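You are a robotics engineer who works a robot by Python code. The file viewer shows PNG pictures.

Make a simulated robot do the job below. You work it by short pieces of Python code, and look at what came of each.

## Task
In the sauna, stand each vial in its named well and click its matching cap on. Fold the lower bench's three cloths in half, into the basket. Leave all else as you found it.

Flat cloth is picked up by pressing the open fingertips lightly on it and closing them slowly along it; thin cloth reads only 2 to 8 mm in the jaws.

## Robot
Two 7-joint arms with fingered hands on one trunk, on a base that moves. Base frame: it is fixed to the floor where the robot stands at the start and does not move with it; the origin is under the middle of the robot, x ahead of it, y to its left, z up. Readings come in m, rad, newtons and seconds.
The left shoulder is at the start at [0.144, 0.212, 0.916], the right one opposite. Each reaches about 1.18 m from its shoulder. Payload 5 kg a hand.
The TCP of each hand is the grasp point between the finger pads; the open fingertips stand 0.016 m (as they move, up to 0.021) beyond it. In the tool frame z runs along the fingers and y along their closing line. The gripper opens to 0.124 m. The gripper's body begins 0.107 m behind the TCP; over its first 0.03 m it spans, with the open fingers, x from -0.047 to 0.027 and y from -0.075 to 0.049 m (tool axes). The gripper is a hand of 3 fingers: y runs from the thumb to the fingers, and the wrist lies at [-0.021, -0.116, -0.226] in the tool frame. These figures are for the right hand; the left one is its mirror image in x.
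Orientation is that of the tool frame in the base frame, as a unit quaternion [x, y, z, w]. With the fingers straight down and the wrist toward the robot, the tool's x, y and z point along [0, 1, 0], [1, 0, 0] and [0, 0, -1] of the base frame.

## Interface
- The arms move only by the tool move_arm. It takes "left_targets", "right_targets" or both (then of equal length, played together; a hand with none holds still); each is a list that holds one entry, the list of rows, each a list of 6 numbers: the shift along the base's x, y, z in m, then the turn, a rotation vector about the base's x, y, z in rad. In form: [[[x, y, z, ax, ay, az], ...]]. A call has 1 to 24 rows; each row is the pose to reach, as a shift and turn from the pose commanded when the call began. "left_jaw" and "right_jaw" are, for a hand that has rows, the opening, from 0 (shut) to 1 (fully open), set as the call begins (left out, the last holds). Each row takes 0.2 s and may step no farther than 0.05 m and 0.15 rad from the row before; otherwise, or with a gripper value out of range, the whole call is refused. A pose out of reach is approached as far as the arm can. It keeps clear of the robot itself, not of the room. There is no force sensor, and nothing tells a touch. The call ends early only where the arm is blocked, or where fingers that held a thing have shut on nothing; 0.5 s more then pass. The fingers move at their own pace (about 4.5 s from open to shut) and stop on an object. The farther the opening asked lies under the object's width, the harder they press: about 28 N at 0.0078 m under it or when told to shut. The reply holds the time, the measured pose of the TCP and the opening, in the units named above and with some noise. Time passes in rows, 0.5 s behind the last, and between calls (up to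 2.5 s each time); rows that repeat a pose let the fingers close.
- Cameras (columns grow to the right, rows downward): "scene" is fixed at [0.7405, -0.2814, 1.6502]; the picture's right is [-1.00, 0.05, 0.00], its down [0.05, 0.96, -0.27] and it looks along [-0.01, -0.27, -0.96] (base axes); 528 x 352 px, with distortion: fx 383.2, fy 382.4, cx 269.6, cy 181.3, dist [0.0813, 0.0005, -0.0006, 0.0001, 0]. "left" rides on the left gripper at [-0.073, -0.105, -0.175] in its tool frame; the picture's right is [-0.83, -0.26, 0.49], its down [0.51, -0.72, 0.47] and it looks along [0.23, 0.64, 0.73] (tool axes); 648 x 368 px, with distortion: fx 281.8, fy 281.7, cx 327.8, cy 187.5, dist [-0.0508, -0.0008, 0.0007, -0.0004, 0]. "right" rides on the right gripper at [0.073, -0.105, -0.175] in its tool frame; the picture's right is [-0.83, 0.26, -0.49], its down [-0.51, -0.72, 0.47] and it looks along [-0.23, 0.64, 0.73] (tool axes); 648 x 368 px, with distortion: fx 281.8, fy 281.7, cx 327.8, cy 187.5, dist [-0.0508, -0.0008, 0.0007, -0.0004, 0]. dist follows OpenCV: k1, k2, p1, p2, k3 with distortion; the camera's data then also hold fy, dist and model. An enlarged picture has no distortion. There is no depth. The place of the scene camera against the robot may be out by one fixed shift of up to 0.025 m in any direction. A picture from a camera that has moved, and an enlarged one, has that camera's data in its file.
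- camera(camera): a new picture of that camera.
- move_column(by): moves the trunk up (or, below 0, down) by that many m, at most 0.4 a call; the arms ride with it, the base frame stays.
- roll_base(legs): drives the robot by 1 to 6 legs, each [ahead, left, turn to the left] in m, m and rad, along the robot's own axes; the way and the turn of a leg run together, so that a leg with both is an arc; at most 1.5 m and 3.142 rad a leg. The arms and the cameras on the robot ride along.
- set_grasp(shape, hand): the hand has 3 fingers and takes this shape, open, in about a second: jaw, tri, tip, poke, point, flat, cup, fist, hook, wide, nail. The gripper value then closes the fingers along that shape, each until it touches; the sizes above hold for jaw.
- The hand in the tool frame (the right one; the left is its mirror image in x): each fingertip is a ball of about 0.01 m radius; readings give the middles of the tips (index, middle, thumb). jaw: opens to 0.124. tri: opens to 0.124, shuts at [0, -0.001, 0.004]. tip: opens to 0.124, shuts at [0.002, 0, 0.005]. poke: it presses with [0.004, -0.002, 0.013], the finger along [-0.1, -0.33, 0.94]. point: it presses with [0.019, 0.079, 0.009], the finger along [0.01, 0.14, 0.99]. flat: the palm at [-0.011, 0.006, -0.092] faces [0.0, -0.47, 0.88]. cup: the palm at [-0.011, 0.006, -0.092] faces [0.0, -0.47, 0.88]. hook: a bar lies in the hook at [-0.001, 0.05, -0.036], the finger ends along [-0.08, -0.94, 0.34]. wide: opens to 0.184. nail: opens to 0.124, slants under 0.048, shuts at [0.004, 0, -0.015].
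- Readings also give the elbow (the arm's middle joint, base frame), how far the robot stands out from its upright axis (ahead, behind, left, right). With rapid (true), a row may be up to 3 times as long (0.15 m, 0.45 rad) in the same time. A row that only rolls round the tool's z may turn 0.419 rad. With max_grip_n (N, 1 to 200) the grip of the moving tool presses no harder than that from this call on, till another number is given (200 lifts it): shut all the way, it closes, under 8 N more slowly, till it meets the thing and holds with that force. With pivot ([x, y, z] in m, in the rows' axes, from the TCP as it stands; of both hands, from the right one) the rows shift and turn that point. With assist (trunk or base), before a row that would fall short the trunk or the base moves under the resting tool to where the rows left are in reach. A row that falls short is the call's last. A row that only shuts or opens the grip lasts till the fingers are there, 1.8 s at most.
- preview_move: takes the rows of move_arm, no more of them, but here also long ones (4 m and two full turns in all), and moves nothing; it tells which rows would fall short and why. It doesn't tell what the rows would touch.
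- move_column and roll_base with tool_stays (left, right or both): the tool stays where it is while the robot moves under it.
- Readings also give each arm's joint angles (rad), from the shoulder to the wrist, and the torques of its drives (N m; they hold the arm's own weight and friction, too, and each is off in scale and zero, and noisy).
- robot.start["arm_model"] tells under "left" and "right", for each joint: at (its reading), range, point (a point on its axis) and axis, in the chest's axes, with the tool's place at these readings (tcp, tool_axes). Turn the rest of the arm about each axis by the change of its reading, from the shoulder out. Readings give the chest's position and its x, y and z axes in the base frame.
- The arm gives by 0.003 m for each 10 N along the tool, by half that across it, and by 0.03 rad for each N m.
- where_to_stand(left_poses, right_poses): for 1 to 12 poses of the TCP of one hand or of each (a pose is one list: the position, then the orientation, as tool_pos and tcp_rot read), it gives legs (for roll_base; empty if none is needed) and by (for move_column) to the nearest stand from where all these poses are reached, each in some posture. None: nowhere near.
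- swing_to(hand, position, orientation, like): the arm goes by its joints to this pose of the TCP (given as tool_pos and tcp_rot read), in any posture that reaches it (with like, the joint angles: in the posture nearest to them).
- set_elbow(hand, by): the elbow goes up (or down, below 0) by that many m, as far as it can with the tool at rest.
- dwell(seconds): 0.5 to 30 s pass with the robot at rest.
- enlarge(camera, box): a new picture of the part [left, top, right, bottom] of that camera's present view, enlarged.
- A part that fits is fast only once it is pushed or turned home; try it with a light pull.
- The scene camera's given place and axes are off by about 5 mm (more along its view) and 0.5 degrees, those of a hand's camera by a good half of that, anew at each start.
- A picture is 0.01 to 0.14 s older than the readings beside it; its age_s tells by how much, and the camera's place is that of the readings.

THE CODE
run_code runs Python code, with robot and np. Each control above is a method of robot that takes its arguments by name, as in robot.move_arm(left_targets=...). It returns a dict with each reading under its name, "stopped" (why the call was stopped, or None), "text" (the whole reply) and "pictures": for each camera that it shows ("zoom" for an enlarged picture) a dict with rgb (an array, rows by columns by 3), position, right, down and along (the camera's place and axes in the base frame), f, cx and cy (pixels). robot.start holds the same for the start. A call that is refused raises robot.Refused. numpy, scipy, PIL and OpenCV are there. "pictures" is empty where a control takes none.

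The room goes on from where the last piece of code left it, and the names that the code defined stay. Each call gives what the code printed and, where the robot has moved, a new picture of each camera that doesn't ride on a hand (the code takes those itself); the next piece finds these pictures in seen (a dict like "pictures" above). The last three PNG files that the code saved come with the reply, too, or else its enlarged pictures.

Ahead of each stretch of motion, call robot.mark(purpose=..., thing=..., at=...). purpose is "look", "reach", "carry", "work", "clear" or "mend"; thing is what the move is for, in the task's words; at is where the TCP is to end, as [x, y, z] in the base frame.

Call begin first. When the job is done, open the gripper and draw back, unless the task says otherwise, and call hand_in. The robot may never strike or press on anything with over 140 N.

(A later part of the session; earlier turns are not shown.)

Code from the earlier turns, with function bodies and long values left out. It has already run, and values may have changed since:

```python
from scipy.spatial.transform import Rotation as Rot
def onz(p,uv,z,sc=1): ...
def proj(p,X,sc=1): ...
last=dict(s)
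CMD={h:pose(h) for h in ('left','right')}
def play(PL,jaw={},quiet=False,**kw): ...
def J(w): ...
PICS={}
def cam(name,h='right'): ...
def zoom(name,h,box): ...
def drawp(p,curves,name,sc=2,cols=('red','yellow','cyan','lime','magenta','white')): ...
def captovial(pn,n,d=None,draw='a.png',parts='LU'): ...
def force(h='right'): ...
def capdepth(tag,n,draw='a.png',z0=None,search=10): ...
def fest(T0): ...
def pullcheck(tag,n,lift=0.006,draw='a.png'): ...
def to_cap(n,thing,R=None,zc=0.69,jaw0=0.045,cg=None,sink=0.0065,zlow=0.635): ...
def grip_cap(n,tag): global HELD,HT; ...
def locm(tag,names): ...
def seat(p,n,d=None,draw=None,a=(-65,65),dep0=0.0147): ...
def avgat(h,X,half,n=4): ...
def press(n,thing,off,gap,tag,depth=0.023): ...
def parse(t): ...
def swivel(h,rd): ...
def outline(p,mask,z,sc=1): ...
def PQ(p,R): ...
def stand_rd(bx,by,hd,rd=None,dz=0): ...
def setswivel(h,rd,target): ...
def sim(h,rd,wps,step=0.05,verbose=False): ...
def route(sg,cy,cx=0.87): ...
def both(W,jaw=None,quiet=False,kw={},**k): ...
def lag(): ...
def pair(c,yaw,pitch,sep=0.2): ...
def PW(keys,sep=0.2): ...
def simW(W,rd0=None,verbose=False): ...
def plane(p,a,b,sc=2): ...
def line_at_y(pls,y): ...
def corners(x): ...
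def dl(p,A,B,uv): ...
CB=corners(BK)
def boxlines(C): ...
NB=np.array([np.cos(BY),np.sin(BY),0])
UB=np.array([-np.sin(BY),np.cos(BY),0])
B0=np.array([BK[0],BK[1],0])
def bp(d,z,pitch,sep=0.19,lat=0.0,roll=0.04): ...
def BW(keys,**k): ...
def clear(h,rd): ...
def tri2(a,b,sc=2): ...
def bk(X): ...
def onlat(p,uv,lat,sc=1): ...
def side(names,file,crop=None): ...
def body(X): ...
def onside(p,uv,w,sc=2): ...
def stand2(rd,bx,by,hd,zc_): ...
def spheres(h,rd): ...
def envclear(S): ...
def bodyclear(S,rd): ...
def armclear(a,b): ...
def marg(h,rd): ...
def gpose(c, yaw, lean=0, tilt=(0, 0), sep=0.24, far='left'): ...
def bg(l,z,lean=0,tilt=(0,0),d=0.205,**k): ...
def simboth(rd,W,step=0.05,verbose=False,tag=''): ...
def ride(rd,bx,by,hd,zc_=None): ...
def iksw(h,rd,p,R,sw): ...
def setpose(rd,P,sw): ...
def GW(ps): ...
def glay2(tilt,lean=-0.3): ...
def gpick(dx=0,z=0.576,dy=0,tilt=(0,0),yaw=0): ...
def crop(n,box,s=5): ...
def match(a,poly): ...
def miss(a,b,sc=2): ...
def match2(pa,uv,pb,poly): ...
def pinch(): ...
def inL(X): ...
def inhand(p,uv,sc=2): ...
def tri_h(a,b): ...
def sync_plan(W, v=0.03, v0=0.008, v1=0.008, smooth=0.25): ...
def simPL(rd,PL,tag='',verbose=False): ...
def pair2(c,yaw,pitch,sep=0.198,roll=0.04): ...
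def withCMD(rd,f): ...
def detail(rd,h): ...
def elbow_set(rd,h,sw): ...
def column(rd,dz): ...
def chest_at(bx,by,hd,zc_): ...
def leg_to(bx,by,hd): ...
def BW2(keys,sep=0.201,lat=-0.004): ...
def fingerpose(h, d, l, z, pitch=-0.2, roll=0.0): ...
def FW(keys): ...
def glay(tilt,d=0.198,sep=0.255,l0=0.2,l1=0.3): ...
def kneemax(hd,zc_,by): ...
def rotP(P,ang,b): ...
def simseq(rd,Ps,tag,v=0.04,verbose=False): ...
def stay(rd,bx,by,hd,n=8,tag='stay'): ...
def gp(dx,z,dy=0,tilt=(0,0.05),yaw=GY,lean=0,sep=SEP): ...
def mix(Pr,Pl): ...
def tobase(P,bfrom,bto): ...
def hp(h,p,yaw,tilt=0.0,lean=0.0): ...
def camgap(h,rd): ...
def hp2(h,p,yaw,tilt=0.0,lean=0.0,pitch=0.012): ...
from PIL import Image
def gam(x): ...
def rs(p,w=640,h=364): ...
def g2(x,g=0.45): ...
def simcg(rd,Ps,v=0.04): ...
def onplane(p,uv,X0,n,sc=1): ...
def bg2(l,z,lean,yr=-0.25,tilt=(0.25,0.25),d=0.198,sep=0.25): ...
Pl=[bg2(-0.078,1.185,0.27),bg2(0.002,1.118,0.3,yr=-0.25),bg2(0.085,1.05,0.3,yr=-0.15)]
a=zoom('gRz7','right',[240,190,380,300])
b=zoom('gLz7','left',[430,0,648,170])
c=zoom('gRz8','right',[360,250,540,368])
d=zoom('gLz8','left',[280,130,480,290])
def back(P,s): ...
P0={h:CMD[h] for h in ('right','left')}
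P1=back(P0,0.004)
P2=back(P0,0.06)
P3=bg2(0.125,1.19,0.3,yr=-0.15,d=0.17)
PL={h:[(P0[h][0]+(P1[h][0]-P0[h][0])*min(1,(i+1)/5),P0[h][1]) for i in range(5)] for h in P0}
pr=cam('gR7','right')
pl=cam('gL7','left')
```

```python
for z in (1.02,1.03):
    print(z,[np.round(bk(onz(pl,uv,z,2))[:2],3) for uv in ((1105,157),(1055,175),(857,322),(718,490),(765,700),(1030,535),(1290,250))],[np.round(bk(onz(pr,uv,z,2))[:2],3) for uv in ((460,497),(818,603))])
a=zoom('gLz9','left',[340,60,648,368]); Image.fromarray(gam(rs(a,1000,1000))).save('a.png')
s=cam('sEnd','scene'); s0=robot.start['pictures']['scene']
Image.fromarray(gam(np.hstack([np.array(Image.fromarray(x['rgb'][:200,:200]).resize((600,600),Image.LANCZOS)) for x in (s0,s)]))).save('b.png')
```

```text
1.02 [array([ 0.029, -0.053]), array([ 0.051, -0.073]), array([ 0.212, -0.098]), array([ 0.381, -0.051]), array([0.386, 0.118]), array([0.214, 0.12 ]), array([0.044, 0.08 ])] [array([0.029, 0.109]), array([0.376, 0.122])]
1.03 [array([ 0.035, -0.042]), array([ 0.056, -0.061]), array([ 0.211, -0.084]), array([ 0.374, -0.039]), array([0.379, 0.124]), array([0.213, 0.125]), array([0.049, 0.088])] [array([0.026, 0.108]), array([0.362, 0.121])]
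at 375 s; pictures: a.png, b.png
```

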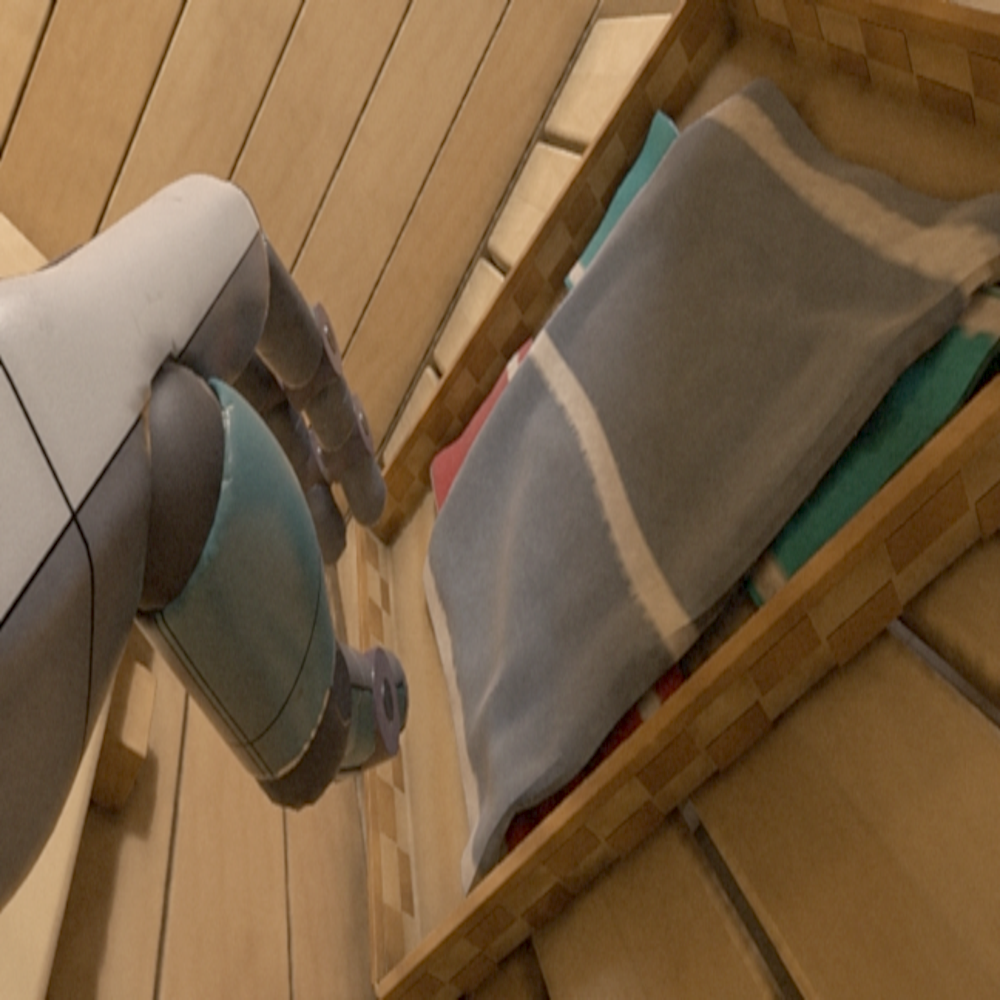

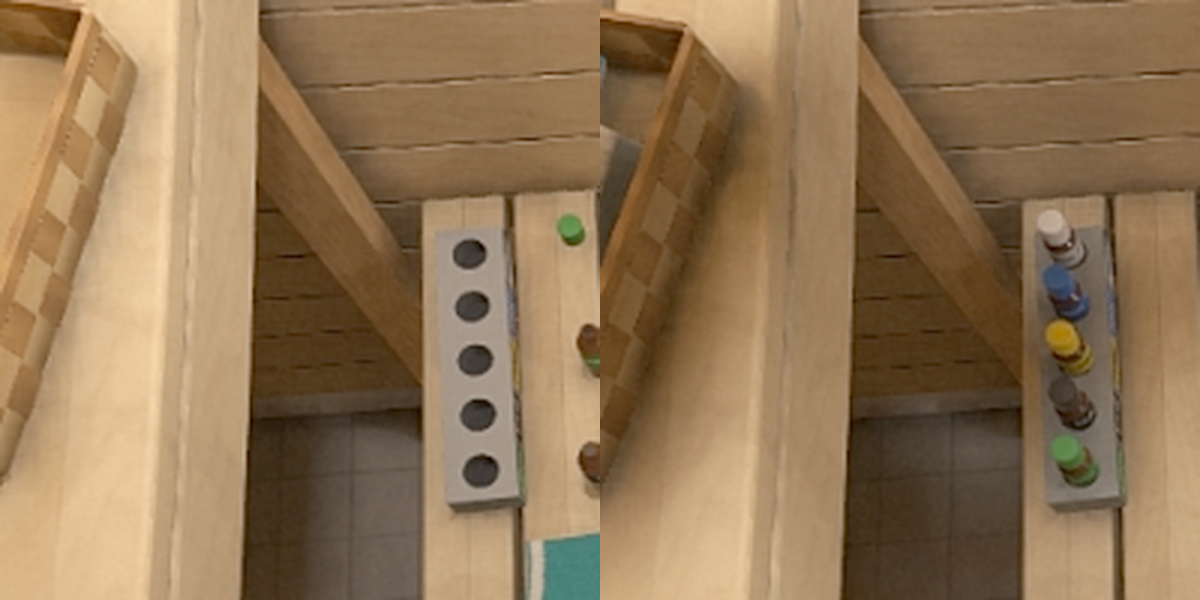

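```python
a=zoom('gLz10','left',[470,60,610,150]); b=zoom('gLz11','left',[340,180,440,300]); c=zoom('gRz12','right',[170,230,330,368]); d=zoom('gS13','scene',[0,0,70,100])
Image.fromarray(gam(np.vstack([np.hstack([rs(a,780,500),rs(b,420,500)]),np.hstack([rs(c,780,600),rs(d,420,600)])]))).save('a.png')
for k in ('gS6',): pass
print(pl['position'],bk(np.array(pl['position'])),bk(np.array(pr['position'])))
sc0=robot.start['pictures']['scene']
print(onz(sc0,(88/3,3/3),1.049),onz(s,(88/3,25/3),1.049), onz(sc0,(136/3,65/3),0.998),onz(s,(137/3,85/3),0.998))
```

```text
[ 1.3878 -0.4214  1.3019] [0.1916 0.2804 1.3019] [-0.0802  0.0924  1.3632]
[ 1.1445 -0.808   1.049 ] [ 1.1433 -0.7928  1.049 ] [ 1.1461 -0.8063  0.998 ] [ 1.1443 -0.7916  0.998 ]
at 375 s; pictures: a.png
```

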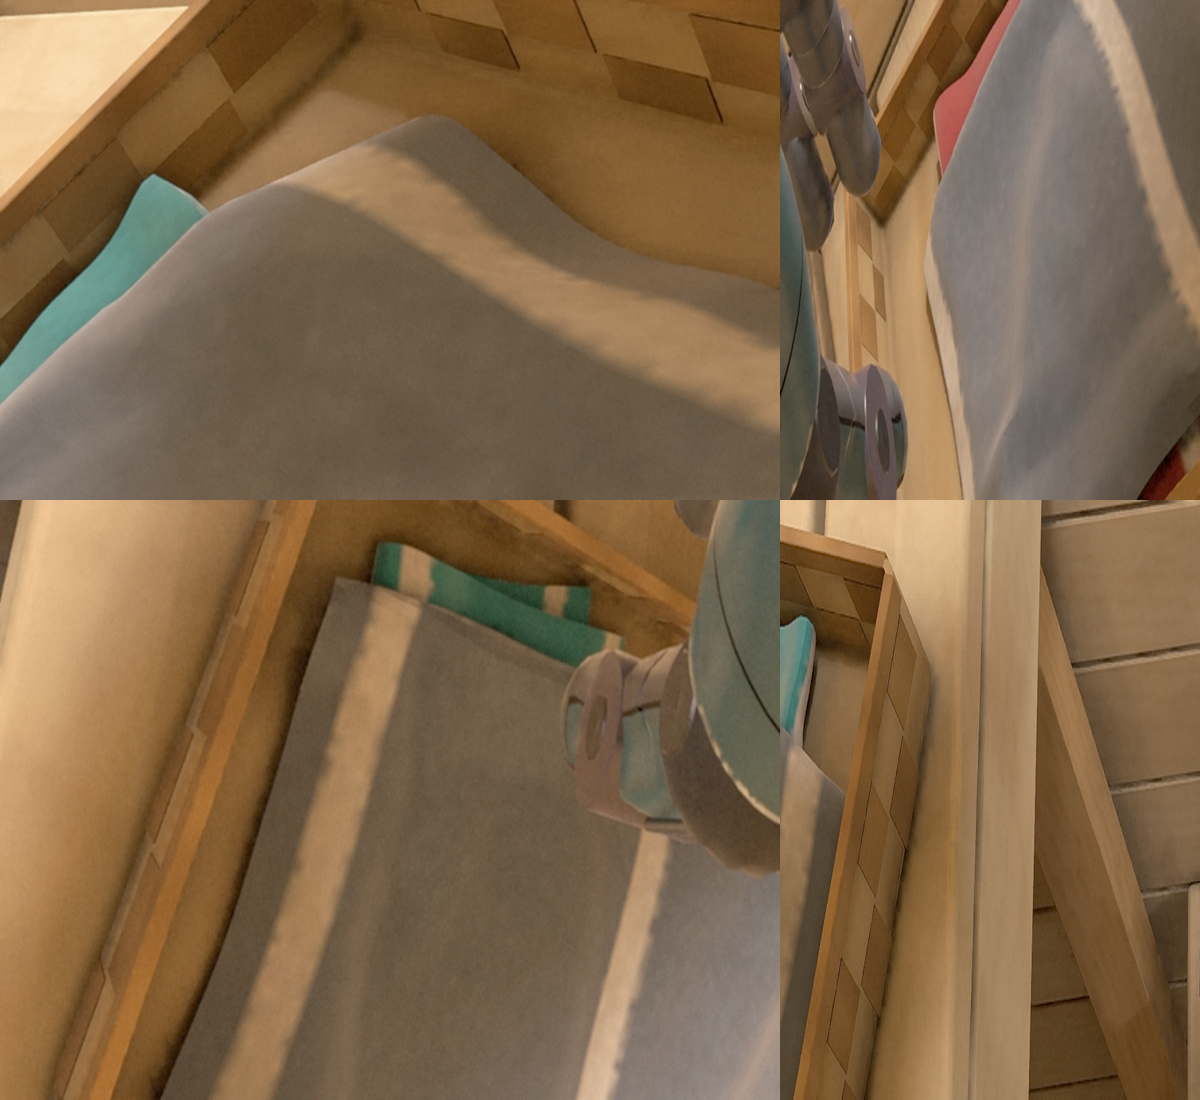

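```python
CR=np.array([0.073,-0.105,-0.175]); 
def camof(P,h='right'):
    p,R=P; m=np.array([1 if h=='right' else -1,1,1])
    base=PICS['gR7'] if h=='right' else PICS['gL7']; R0=Rot.from_quat(base['rd'][h+'_tcp_rot']); p0=np.array(base['rd'][h+'_tool_pos']); D=R*R0.inv()
    q=dict(base); q['position']=p+D.apply(np.array(base['position'])-p0)
    for k in ('right','down','along'): q[k]=D.apply(base[k])
    return q
hem=np.array([B0+d*NB+l*UB+[0,0,1.02] for d,l in ((0.03,-0.06),(0.2,-0.1),(0.38,-0.06),(0.03,0.11))])
for (d,l,z,ln,yr,tl) in ((0.02,0.05,1.25,0.3,-0.15,0.25),(0.0,0.04,1.25,0.35,-0.3,0.25),(0.02,0.02,1.22,0.35,-0.3,0.25),(0.04,0.02,1.24,0.45,-0.3,0.25),(0.02,0.03,1.24,0.3,-0.5,0.25)):
    P=bg2(l,z,ln,yr=yr,d=d+0.125,tilt=(tl,0.25)); q=camof(P['right'])
    P['left']=(B0+0.24*NB+0.2*UB+[0,0,1.27],CMD['left'][1])
    print((d,l,z,ln,yr),'cam',bk(q['position']),np.round(proj(q,hem)).tolist())
    simseq(dict(last),[P],'   '); print('    ',simcg(last,[P]))
```

```text
(0.02, 0.05, 1.25, 0.3, -0.15) cam [-0.1067  0.0163  1.4228] [[208.0, 321.0], [302.0, 368.0], [382.0, 354.0], [254.0, 203.0]]
    rows 6 | R sw 93 d 0.76-0.79 mg 0.34(j2) wall 0.03 ub 0.19 lb 0.68 body 0.15 err 0.000 | L sw 76 d 0.81-0.84 mg 0.62(j5) wall 0.38 ub 0.19 lb 0.66 body 0.27 err 0.000 | arms 0.13 sep 0.245-0.267
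     [0.036, 0.036, 0.034, 0.033, 0.032, 0.032]
(0.0, 0.04, 1.25, 0.35, -0.3) cam [-0.1279  0.0352  1.4251] [[240.0, 306.0], [330.0, 335.0], [402.0, 313.0], [266.0, 190.0]]
    rows 6 | R sw 97 d 0.74-0.79 mg 0.34(j2) wall 0.03 ub 0.19 lb 0.68 body 0.15 err 0.000 | L sw 76 d 0.81-0.84 mg 0.62(j5) wall 0.38 ub 0.19 lb 0.66 body 0.27 err 0.000 | arms 0.13 sep 0.249-0.289
     [0.037, 0.038, 0.04, 0.041, 0.042, 0.042]
(0.02, 0.02, 1.22, 0.35, -0.3) cam [-0.1079  0.0152  1.3951] [[236.0, 295.0], [333.0, 328.0], [408.0, 306.0], [265.0, 171.0]]
    rows 6 | R sw 96 d 0.75-0.79 mg 0.34(j2) wall 0.02 ub 0.19 lb 0.68 body 0.15 err 0.000 | L sw 76 d 0.81-0.84 mg 0.62(j5) wall 0.38 ub 0.19 lb 0.66 body 0.27 err 0.000 | arms 0.13 sep 0.247-0.289
     [0.037, 0.038, 0.039, 0.04, 0.04, 0.041]
(0.04, 0.02, 1.24, 0.45, -0.3) cam [-0.0827  0.0347  1.4182] [[225.0, 274.0], [322.0, 308.0], [400.0, 289.0], [255.0, 156.0]]
    rows 6 | R sw 99 d 0.79-0.79 mg 0.34(j2) wall 0.06 ub 0.19 lb 0.68 body 0.15 err 0.000 | L sw 76 d 0.81-0.84 mg 0.62(j5) wall 0.38 ub 0.19 lb 0.66 body 0.27 err 0.000 | arms 0.13 sep 0.242-0.271
     [0.036, 0.036, 0.036, 0.035, 0.035, 0.035]
(0.02, 0.03, 1.24, 0.3, -0.5) cam [-0.1106  0.0417  1.4128] [[239.0, 306.0], [337.0, 315.0], [404.0, 279.0], [244.0, 183.0]]
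    rows 6 | R sw 98 d 0.75-0.79 mg 0.34(j2) wall 0.03 ub 0.19 lb 0.68 body 0.15 err 0.000 | L sw 76 d 0.81-0.84 mg 0.62(j5) wall 0.38 ub 0.19 lb 0.66 body 0.27 err 0.000 | arms 0.13 sep 0.246-0.280
     [0.037, 0.04, 0.045, 0.049, 0.052, 0.053]
at 375 s; pictures: none, as the robot has not moved
```

```python
P=bg2(0.03,1.25,0.4,yr=-0.25,d=0.05+0.125); P['left']=(B0+0.27*NB+0.14*UB+[0,0,1.26],CMD['left'][1])
q=camof(P['right']); print(np.round(proj(q,hem)).tolist())
rd,o=simPL(dict(last),sync_plan(GW([P]),v=0.025),'x')
if o[:,4].min()>0.045:
    robot.mark(purpose='clear',thing='grey cloth',at=[float(x) for x in P['right'][0]])
    play(sync_plan(GW([P]),v=0.025,v0=0.008,v1=0.006)); print(swivel('right',last),envclear(spheres('right',last)))
    pr=cam('gR8','right'); pl=cam('gL8','left')
    drawp(pr,[],'a.png')
    a=zoom('gRz14','right',[190,150,450,368]); Image.fromarray(gam(rs(a,1170,980))).save('b.png')
```

```text
[[207.0, 286.0], [305.0, 324.0], [386.0, 308.0], [243.0, 168.0]]
x rows 7 | R sw 97 d 0.79-0.80 mg 0.34(j2) wall 0.06 ub 0.19 lb 0.68 body 0.15 err 0.000 | L sw 76 d 0.83-0.85 mg 0.62(j5) wall 0.38 ub 0.19 lb 0.66 body 0.27 err 0.000 | arms 0.12 sep 0.241-0.248
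right pos [ 1.2109 -0.6474  1.2498] cmd [ 1.2103 -0.6478  1.25  ] ypr [ 1.073  0.369 -0.271] w 0.0365 elbow [0.79, -0.881, 1.426]
left pos [ 1.4447 -0.5708  1.2598] cmd [ 1.4443 -0.5719  1.26  ] ypr [-1.8   -0.308  0.265] w 0.0361 elbow [1.0902, -0.1539, 1.322]
t 376.8 stopped None base [0.4662, -0.4387, -0.602] chest [0.4986, -0.4619, 1.2983]
(96.5, 0.796) [0.0639 0.2161 0.7016]
at 377 s; pictures: scene, a.png, b.png
```

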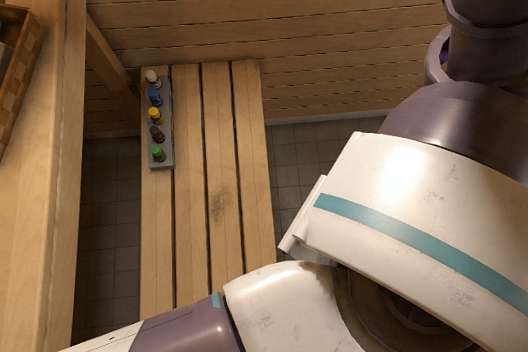

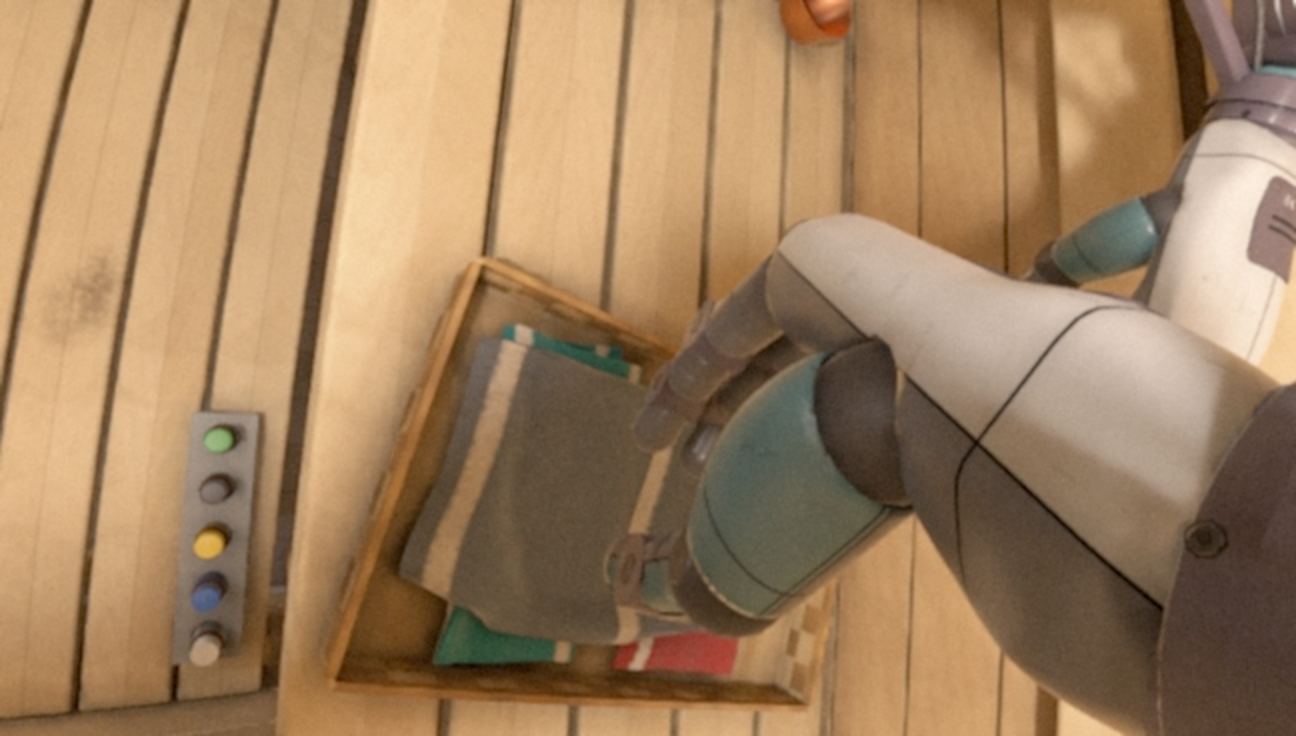

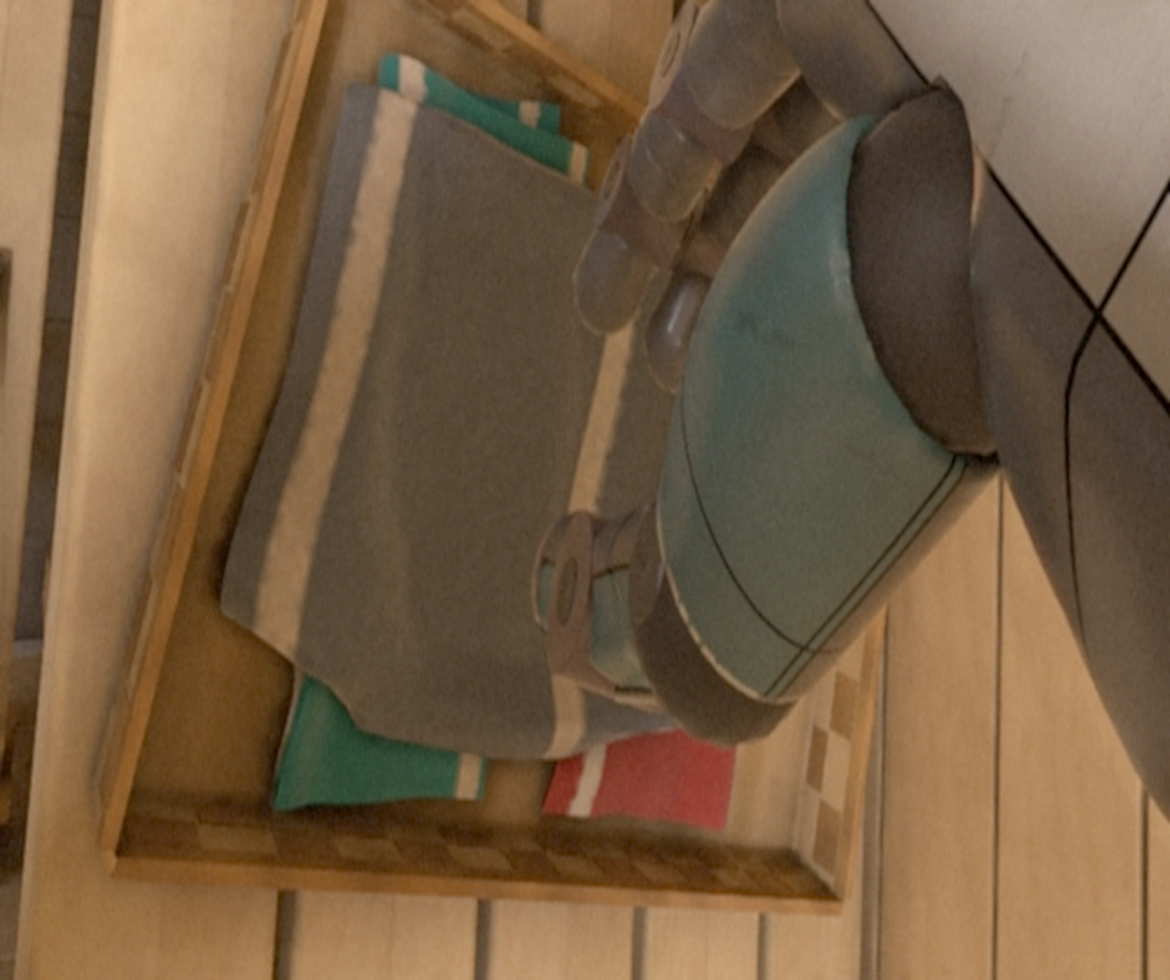

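```python
pts={'fold near':(482,340),'fold teal':(640,384),'hem near':(400,572),'hem stripe':(447,598),'hem a':(490,628),'hem b':(560,641),'hem mid':(622,644),'hem c':(690,632),'bask nl':(478,259),'bask nr':(326,690),'bask fr':(810,709),'teal r':(433,663),'teal l':(505,326)}
for k,uv in pts.items(): print(k,[np.round(bk(onz(pr,uv,z,2))[:2],3) for z in ((1.049,) if 'bask' in k else (1.015,1.03))])
print(np.round([bk(x) for x in CB],3) if np.ndim(CB)==2 else CB)
a=zoom('gRz15','right',[190,265,290,335]); b=zoom('gRz16','right',[270,290,370,360]); 
def enh(x):
    x=x.astype(float); lo,hi=np.percentile(x,0.5),np.percentile(x,99.5); return np.clip((x-lo)/(hi-lo)*255,0,255).astype(np.uint8)
Image.fromarray(np.vstack([enh(rs(a,900,630)),enh(rs(b,900,630))])).save('b.png')
drawp(pl,[],'a.png')
```

```text
fold near [array([0.029, 0.107]), array([0.025, 0.104])]
fold teal [array([0.168, 0.118]), array([0.16 , 0.114])]
hem near [array([ 0.022, -0.062]), array([ 0.019, -0.058])]
hem stripe [array([ 0.058, -0.075]), array([ 0.054, -0.071])]
hem a [array([ 0.096, -0.092]), array([ 0.09 , -0.088])]
hem b [array([ 0.155, -0.098]), array([ 0.147, -0.093])]
hem mid [array([ 0.213, -0.097]), array([ 0.203, -0.092])]
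hem c [array([ 0.284, -0.082]), array([ 0.27 , -0.078])]
bask nl [array([0.001, 0.152])]
bask nr [array([-0.007, -0.126])]
bask fr [array([ 0.427, -0.137])]
teal r [array([ 0.062, -0.119]), array([ 0.057, -0.114])]
teal l [array([0.042, 0.123]), array([0.038, 0.12 ])]
{'nlt': array([ 1.1774, -0.5309,  1.0493]), 'nlb': array([ 1.1774, -0.5309,  0.9963]), 'nrt': array([ 1.1354, -0.8091,  1.0493]), 'nrb': array([ 1.1354, -0.8091,  0.9963]), 'flt': array([ 1.6045, -0.5955,  1.0493]), 'flb': array([ 1.6045, -0.5955,  0.9963]), 'frt': array([ 1.5624, -0.8737,  1.0493]), 'frb': array([ 1.5624, -0.8737,  0.9963])}
at 377 s; pictures: b.png, a.png
```

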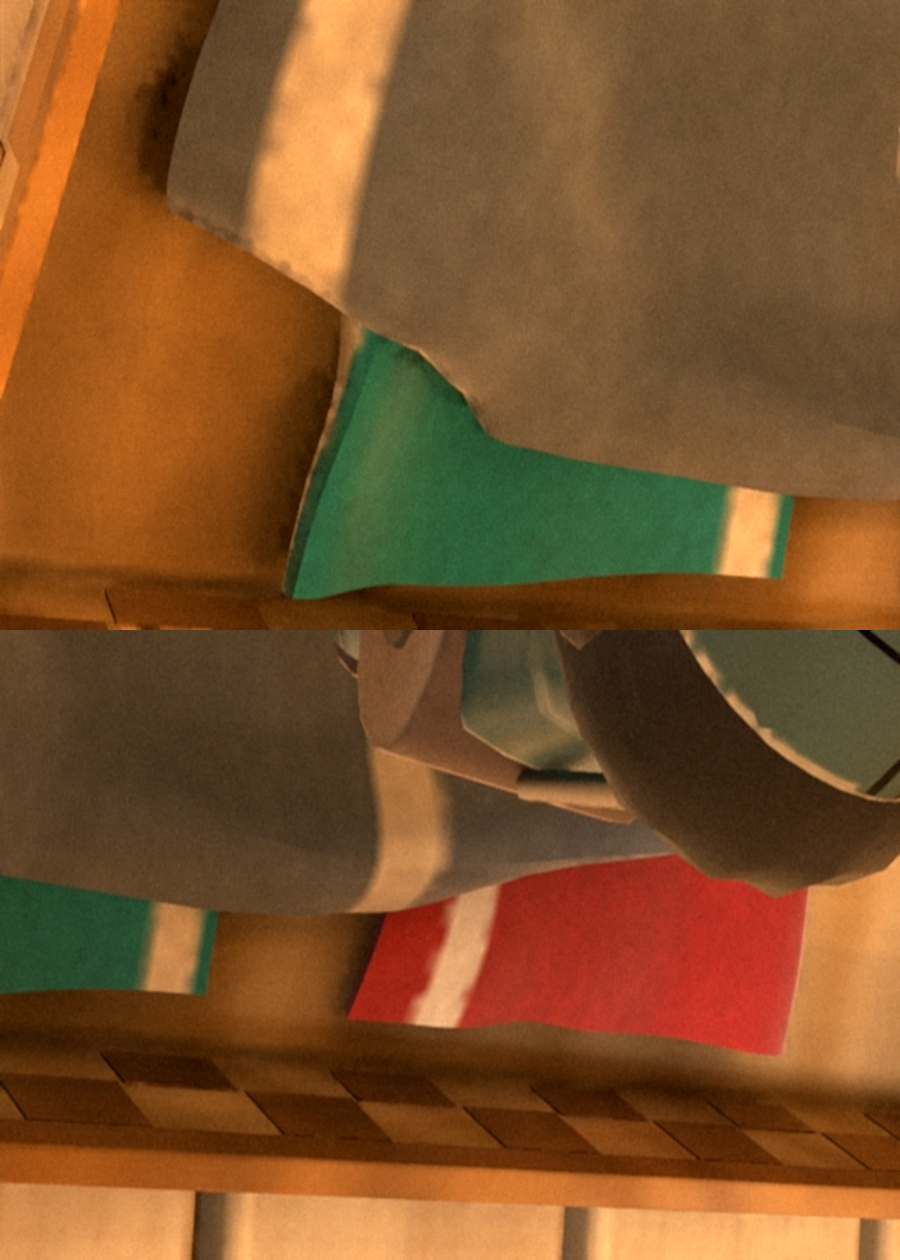

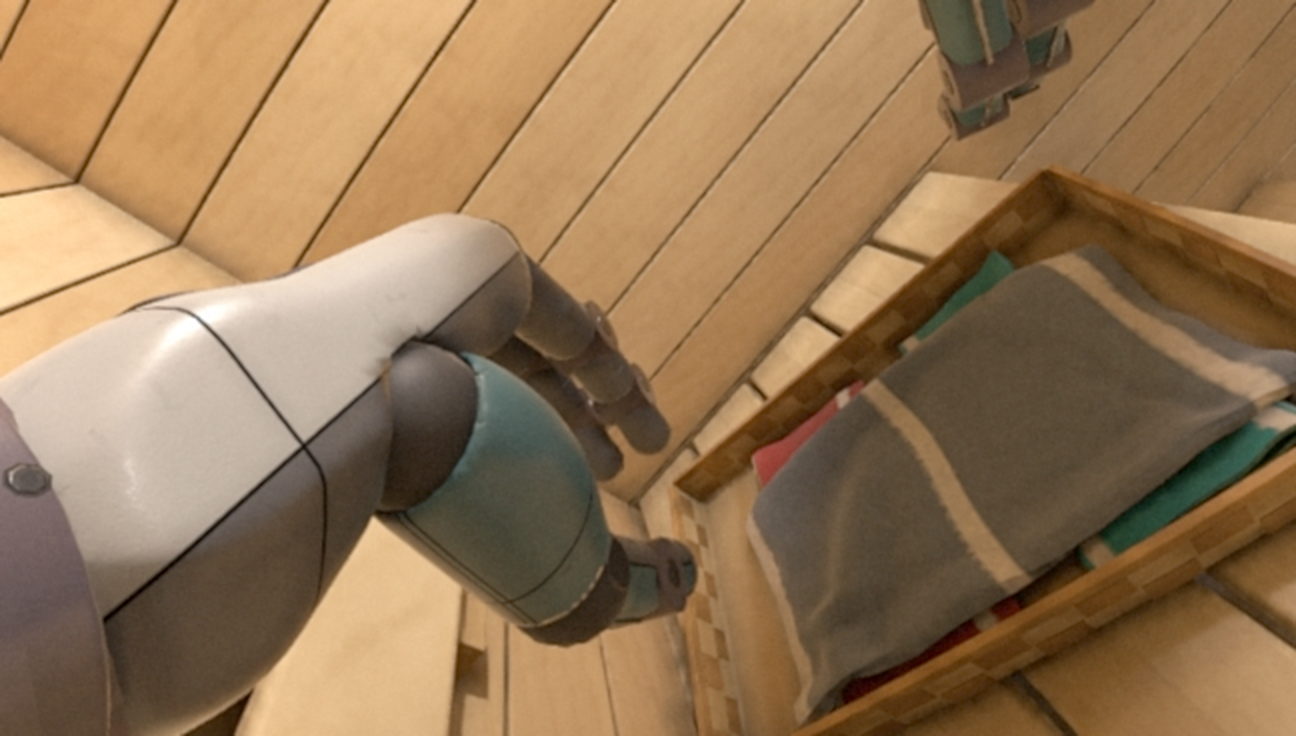

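```python
P={'right':bg2(0.13,1.27,0.35,yr=-0.35,d=-0.03+0.125)['right'],'left':(B0+0.14*NB+0.30*UB+[0,0,1.28],Rot.from_euler('z',0.3)*CMD['left'][1])}
PL=sync_plan(GW([P]),v=0.022,v0=0.008,v1=0.006)
rd,o=simPL(dict(last),PL,'x'); print(simcg(last,[P]))
if o[:,4].min()>0.05 and o[:,18].min()>0.05 and o[:,2].min()>0.15 and o[:,11].min()>0.15:
    robot.mark(purpose='clear',thing='basket',at=[float(x) for x in P['right'][0]])
    play(PL,{'right':1,'left':1}); print(swivel('right',last),envclear(spheres('right',last)))
    pr=cam('gR9','right'); pl=cam('gL9','left')
    Image.fromarray(gam(np.vstack([pr['rgb'],pl['rgb']]))).save('a.png')
    a=zoom('sEnd2','scene',[110,60,210,180]); Image.fromarray(gam(rs(a,750,900))).save('b.png')
```

```text
x rows 11 | R sw 100 d 0.74-0.79 mg 0.39(j2) wall 0.06 ub 0.25 lb 0.73 body 0.13 err 0.000 | L sw 76 d 0.68-0.83 mg 0.64(j5) wall 0.40 ub 0.25 lb 0.68 body 0.28 err 0.000 | arms 0.13 sep 0.240-0.246
[0.032, 0.034, 0.038, 0.042, 0.045, 0.049, 0.051, 0.052]
right pos [ 1.1464 -0.5364  1.2695] cmd [ 1.1462 -0.537   1.27  ] ypr [ 0.99   0.321 -0.264] w 0.1221 elbow [0.7881, -0.8642, 1.4588]
left pos [ 1.34   -0.3931  1.2803] cmd [ 1.3397 -0.3943  1.28  ] ypr [-1.502 -0.311  0.261] w 0.1186 elbow [0.9668, 0.0469, 1.3071]
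t 379.5 stopped None base [0.4662, -0.4387, -0.602] chest [0.4989, -0.4622, 1.2981]
(100.6, 0.741) [0.0816 0.2412 0.7231]
at 379 s; pictures: scene, a.png, b.png
```

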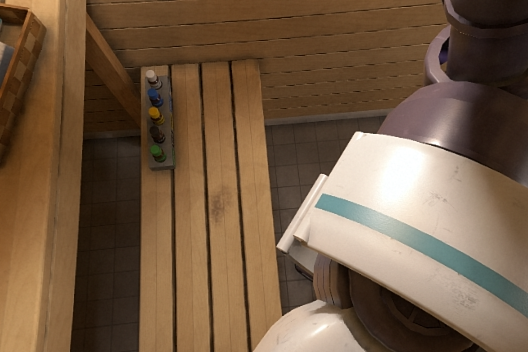

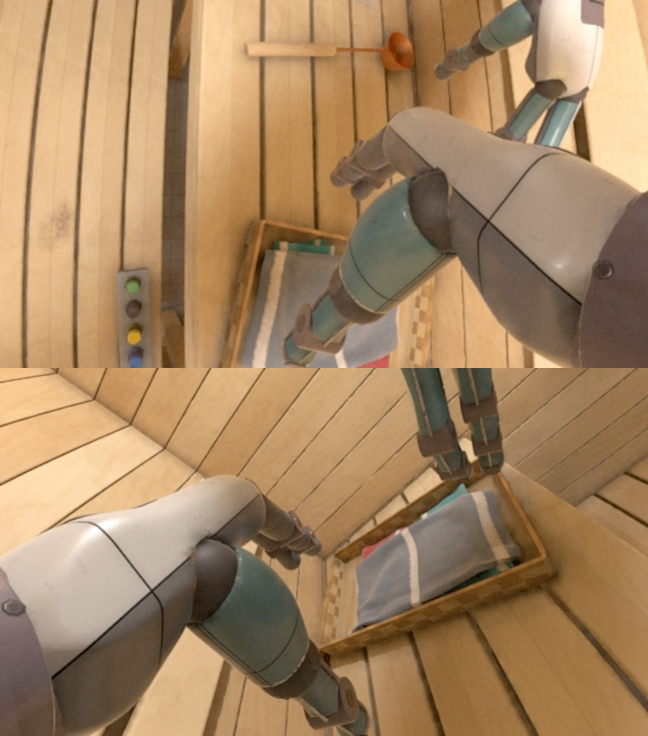

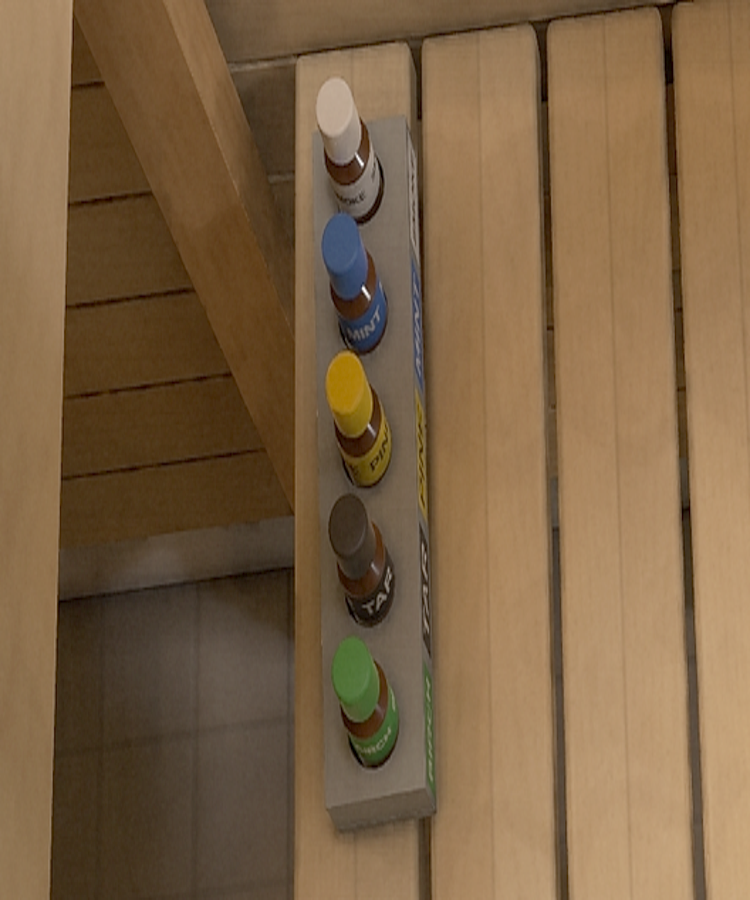

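Request:
hand_in()

```text
Handed in.
```

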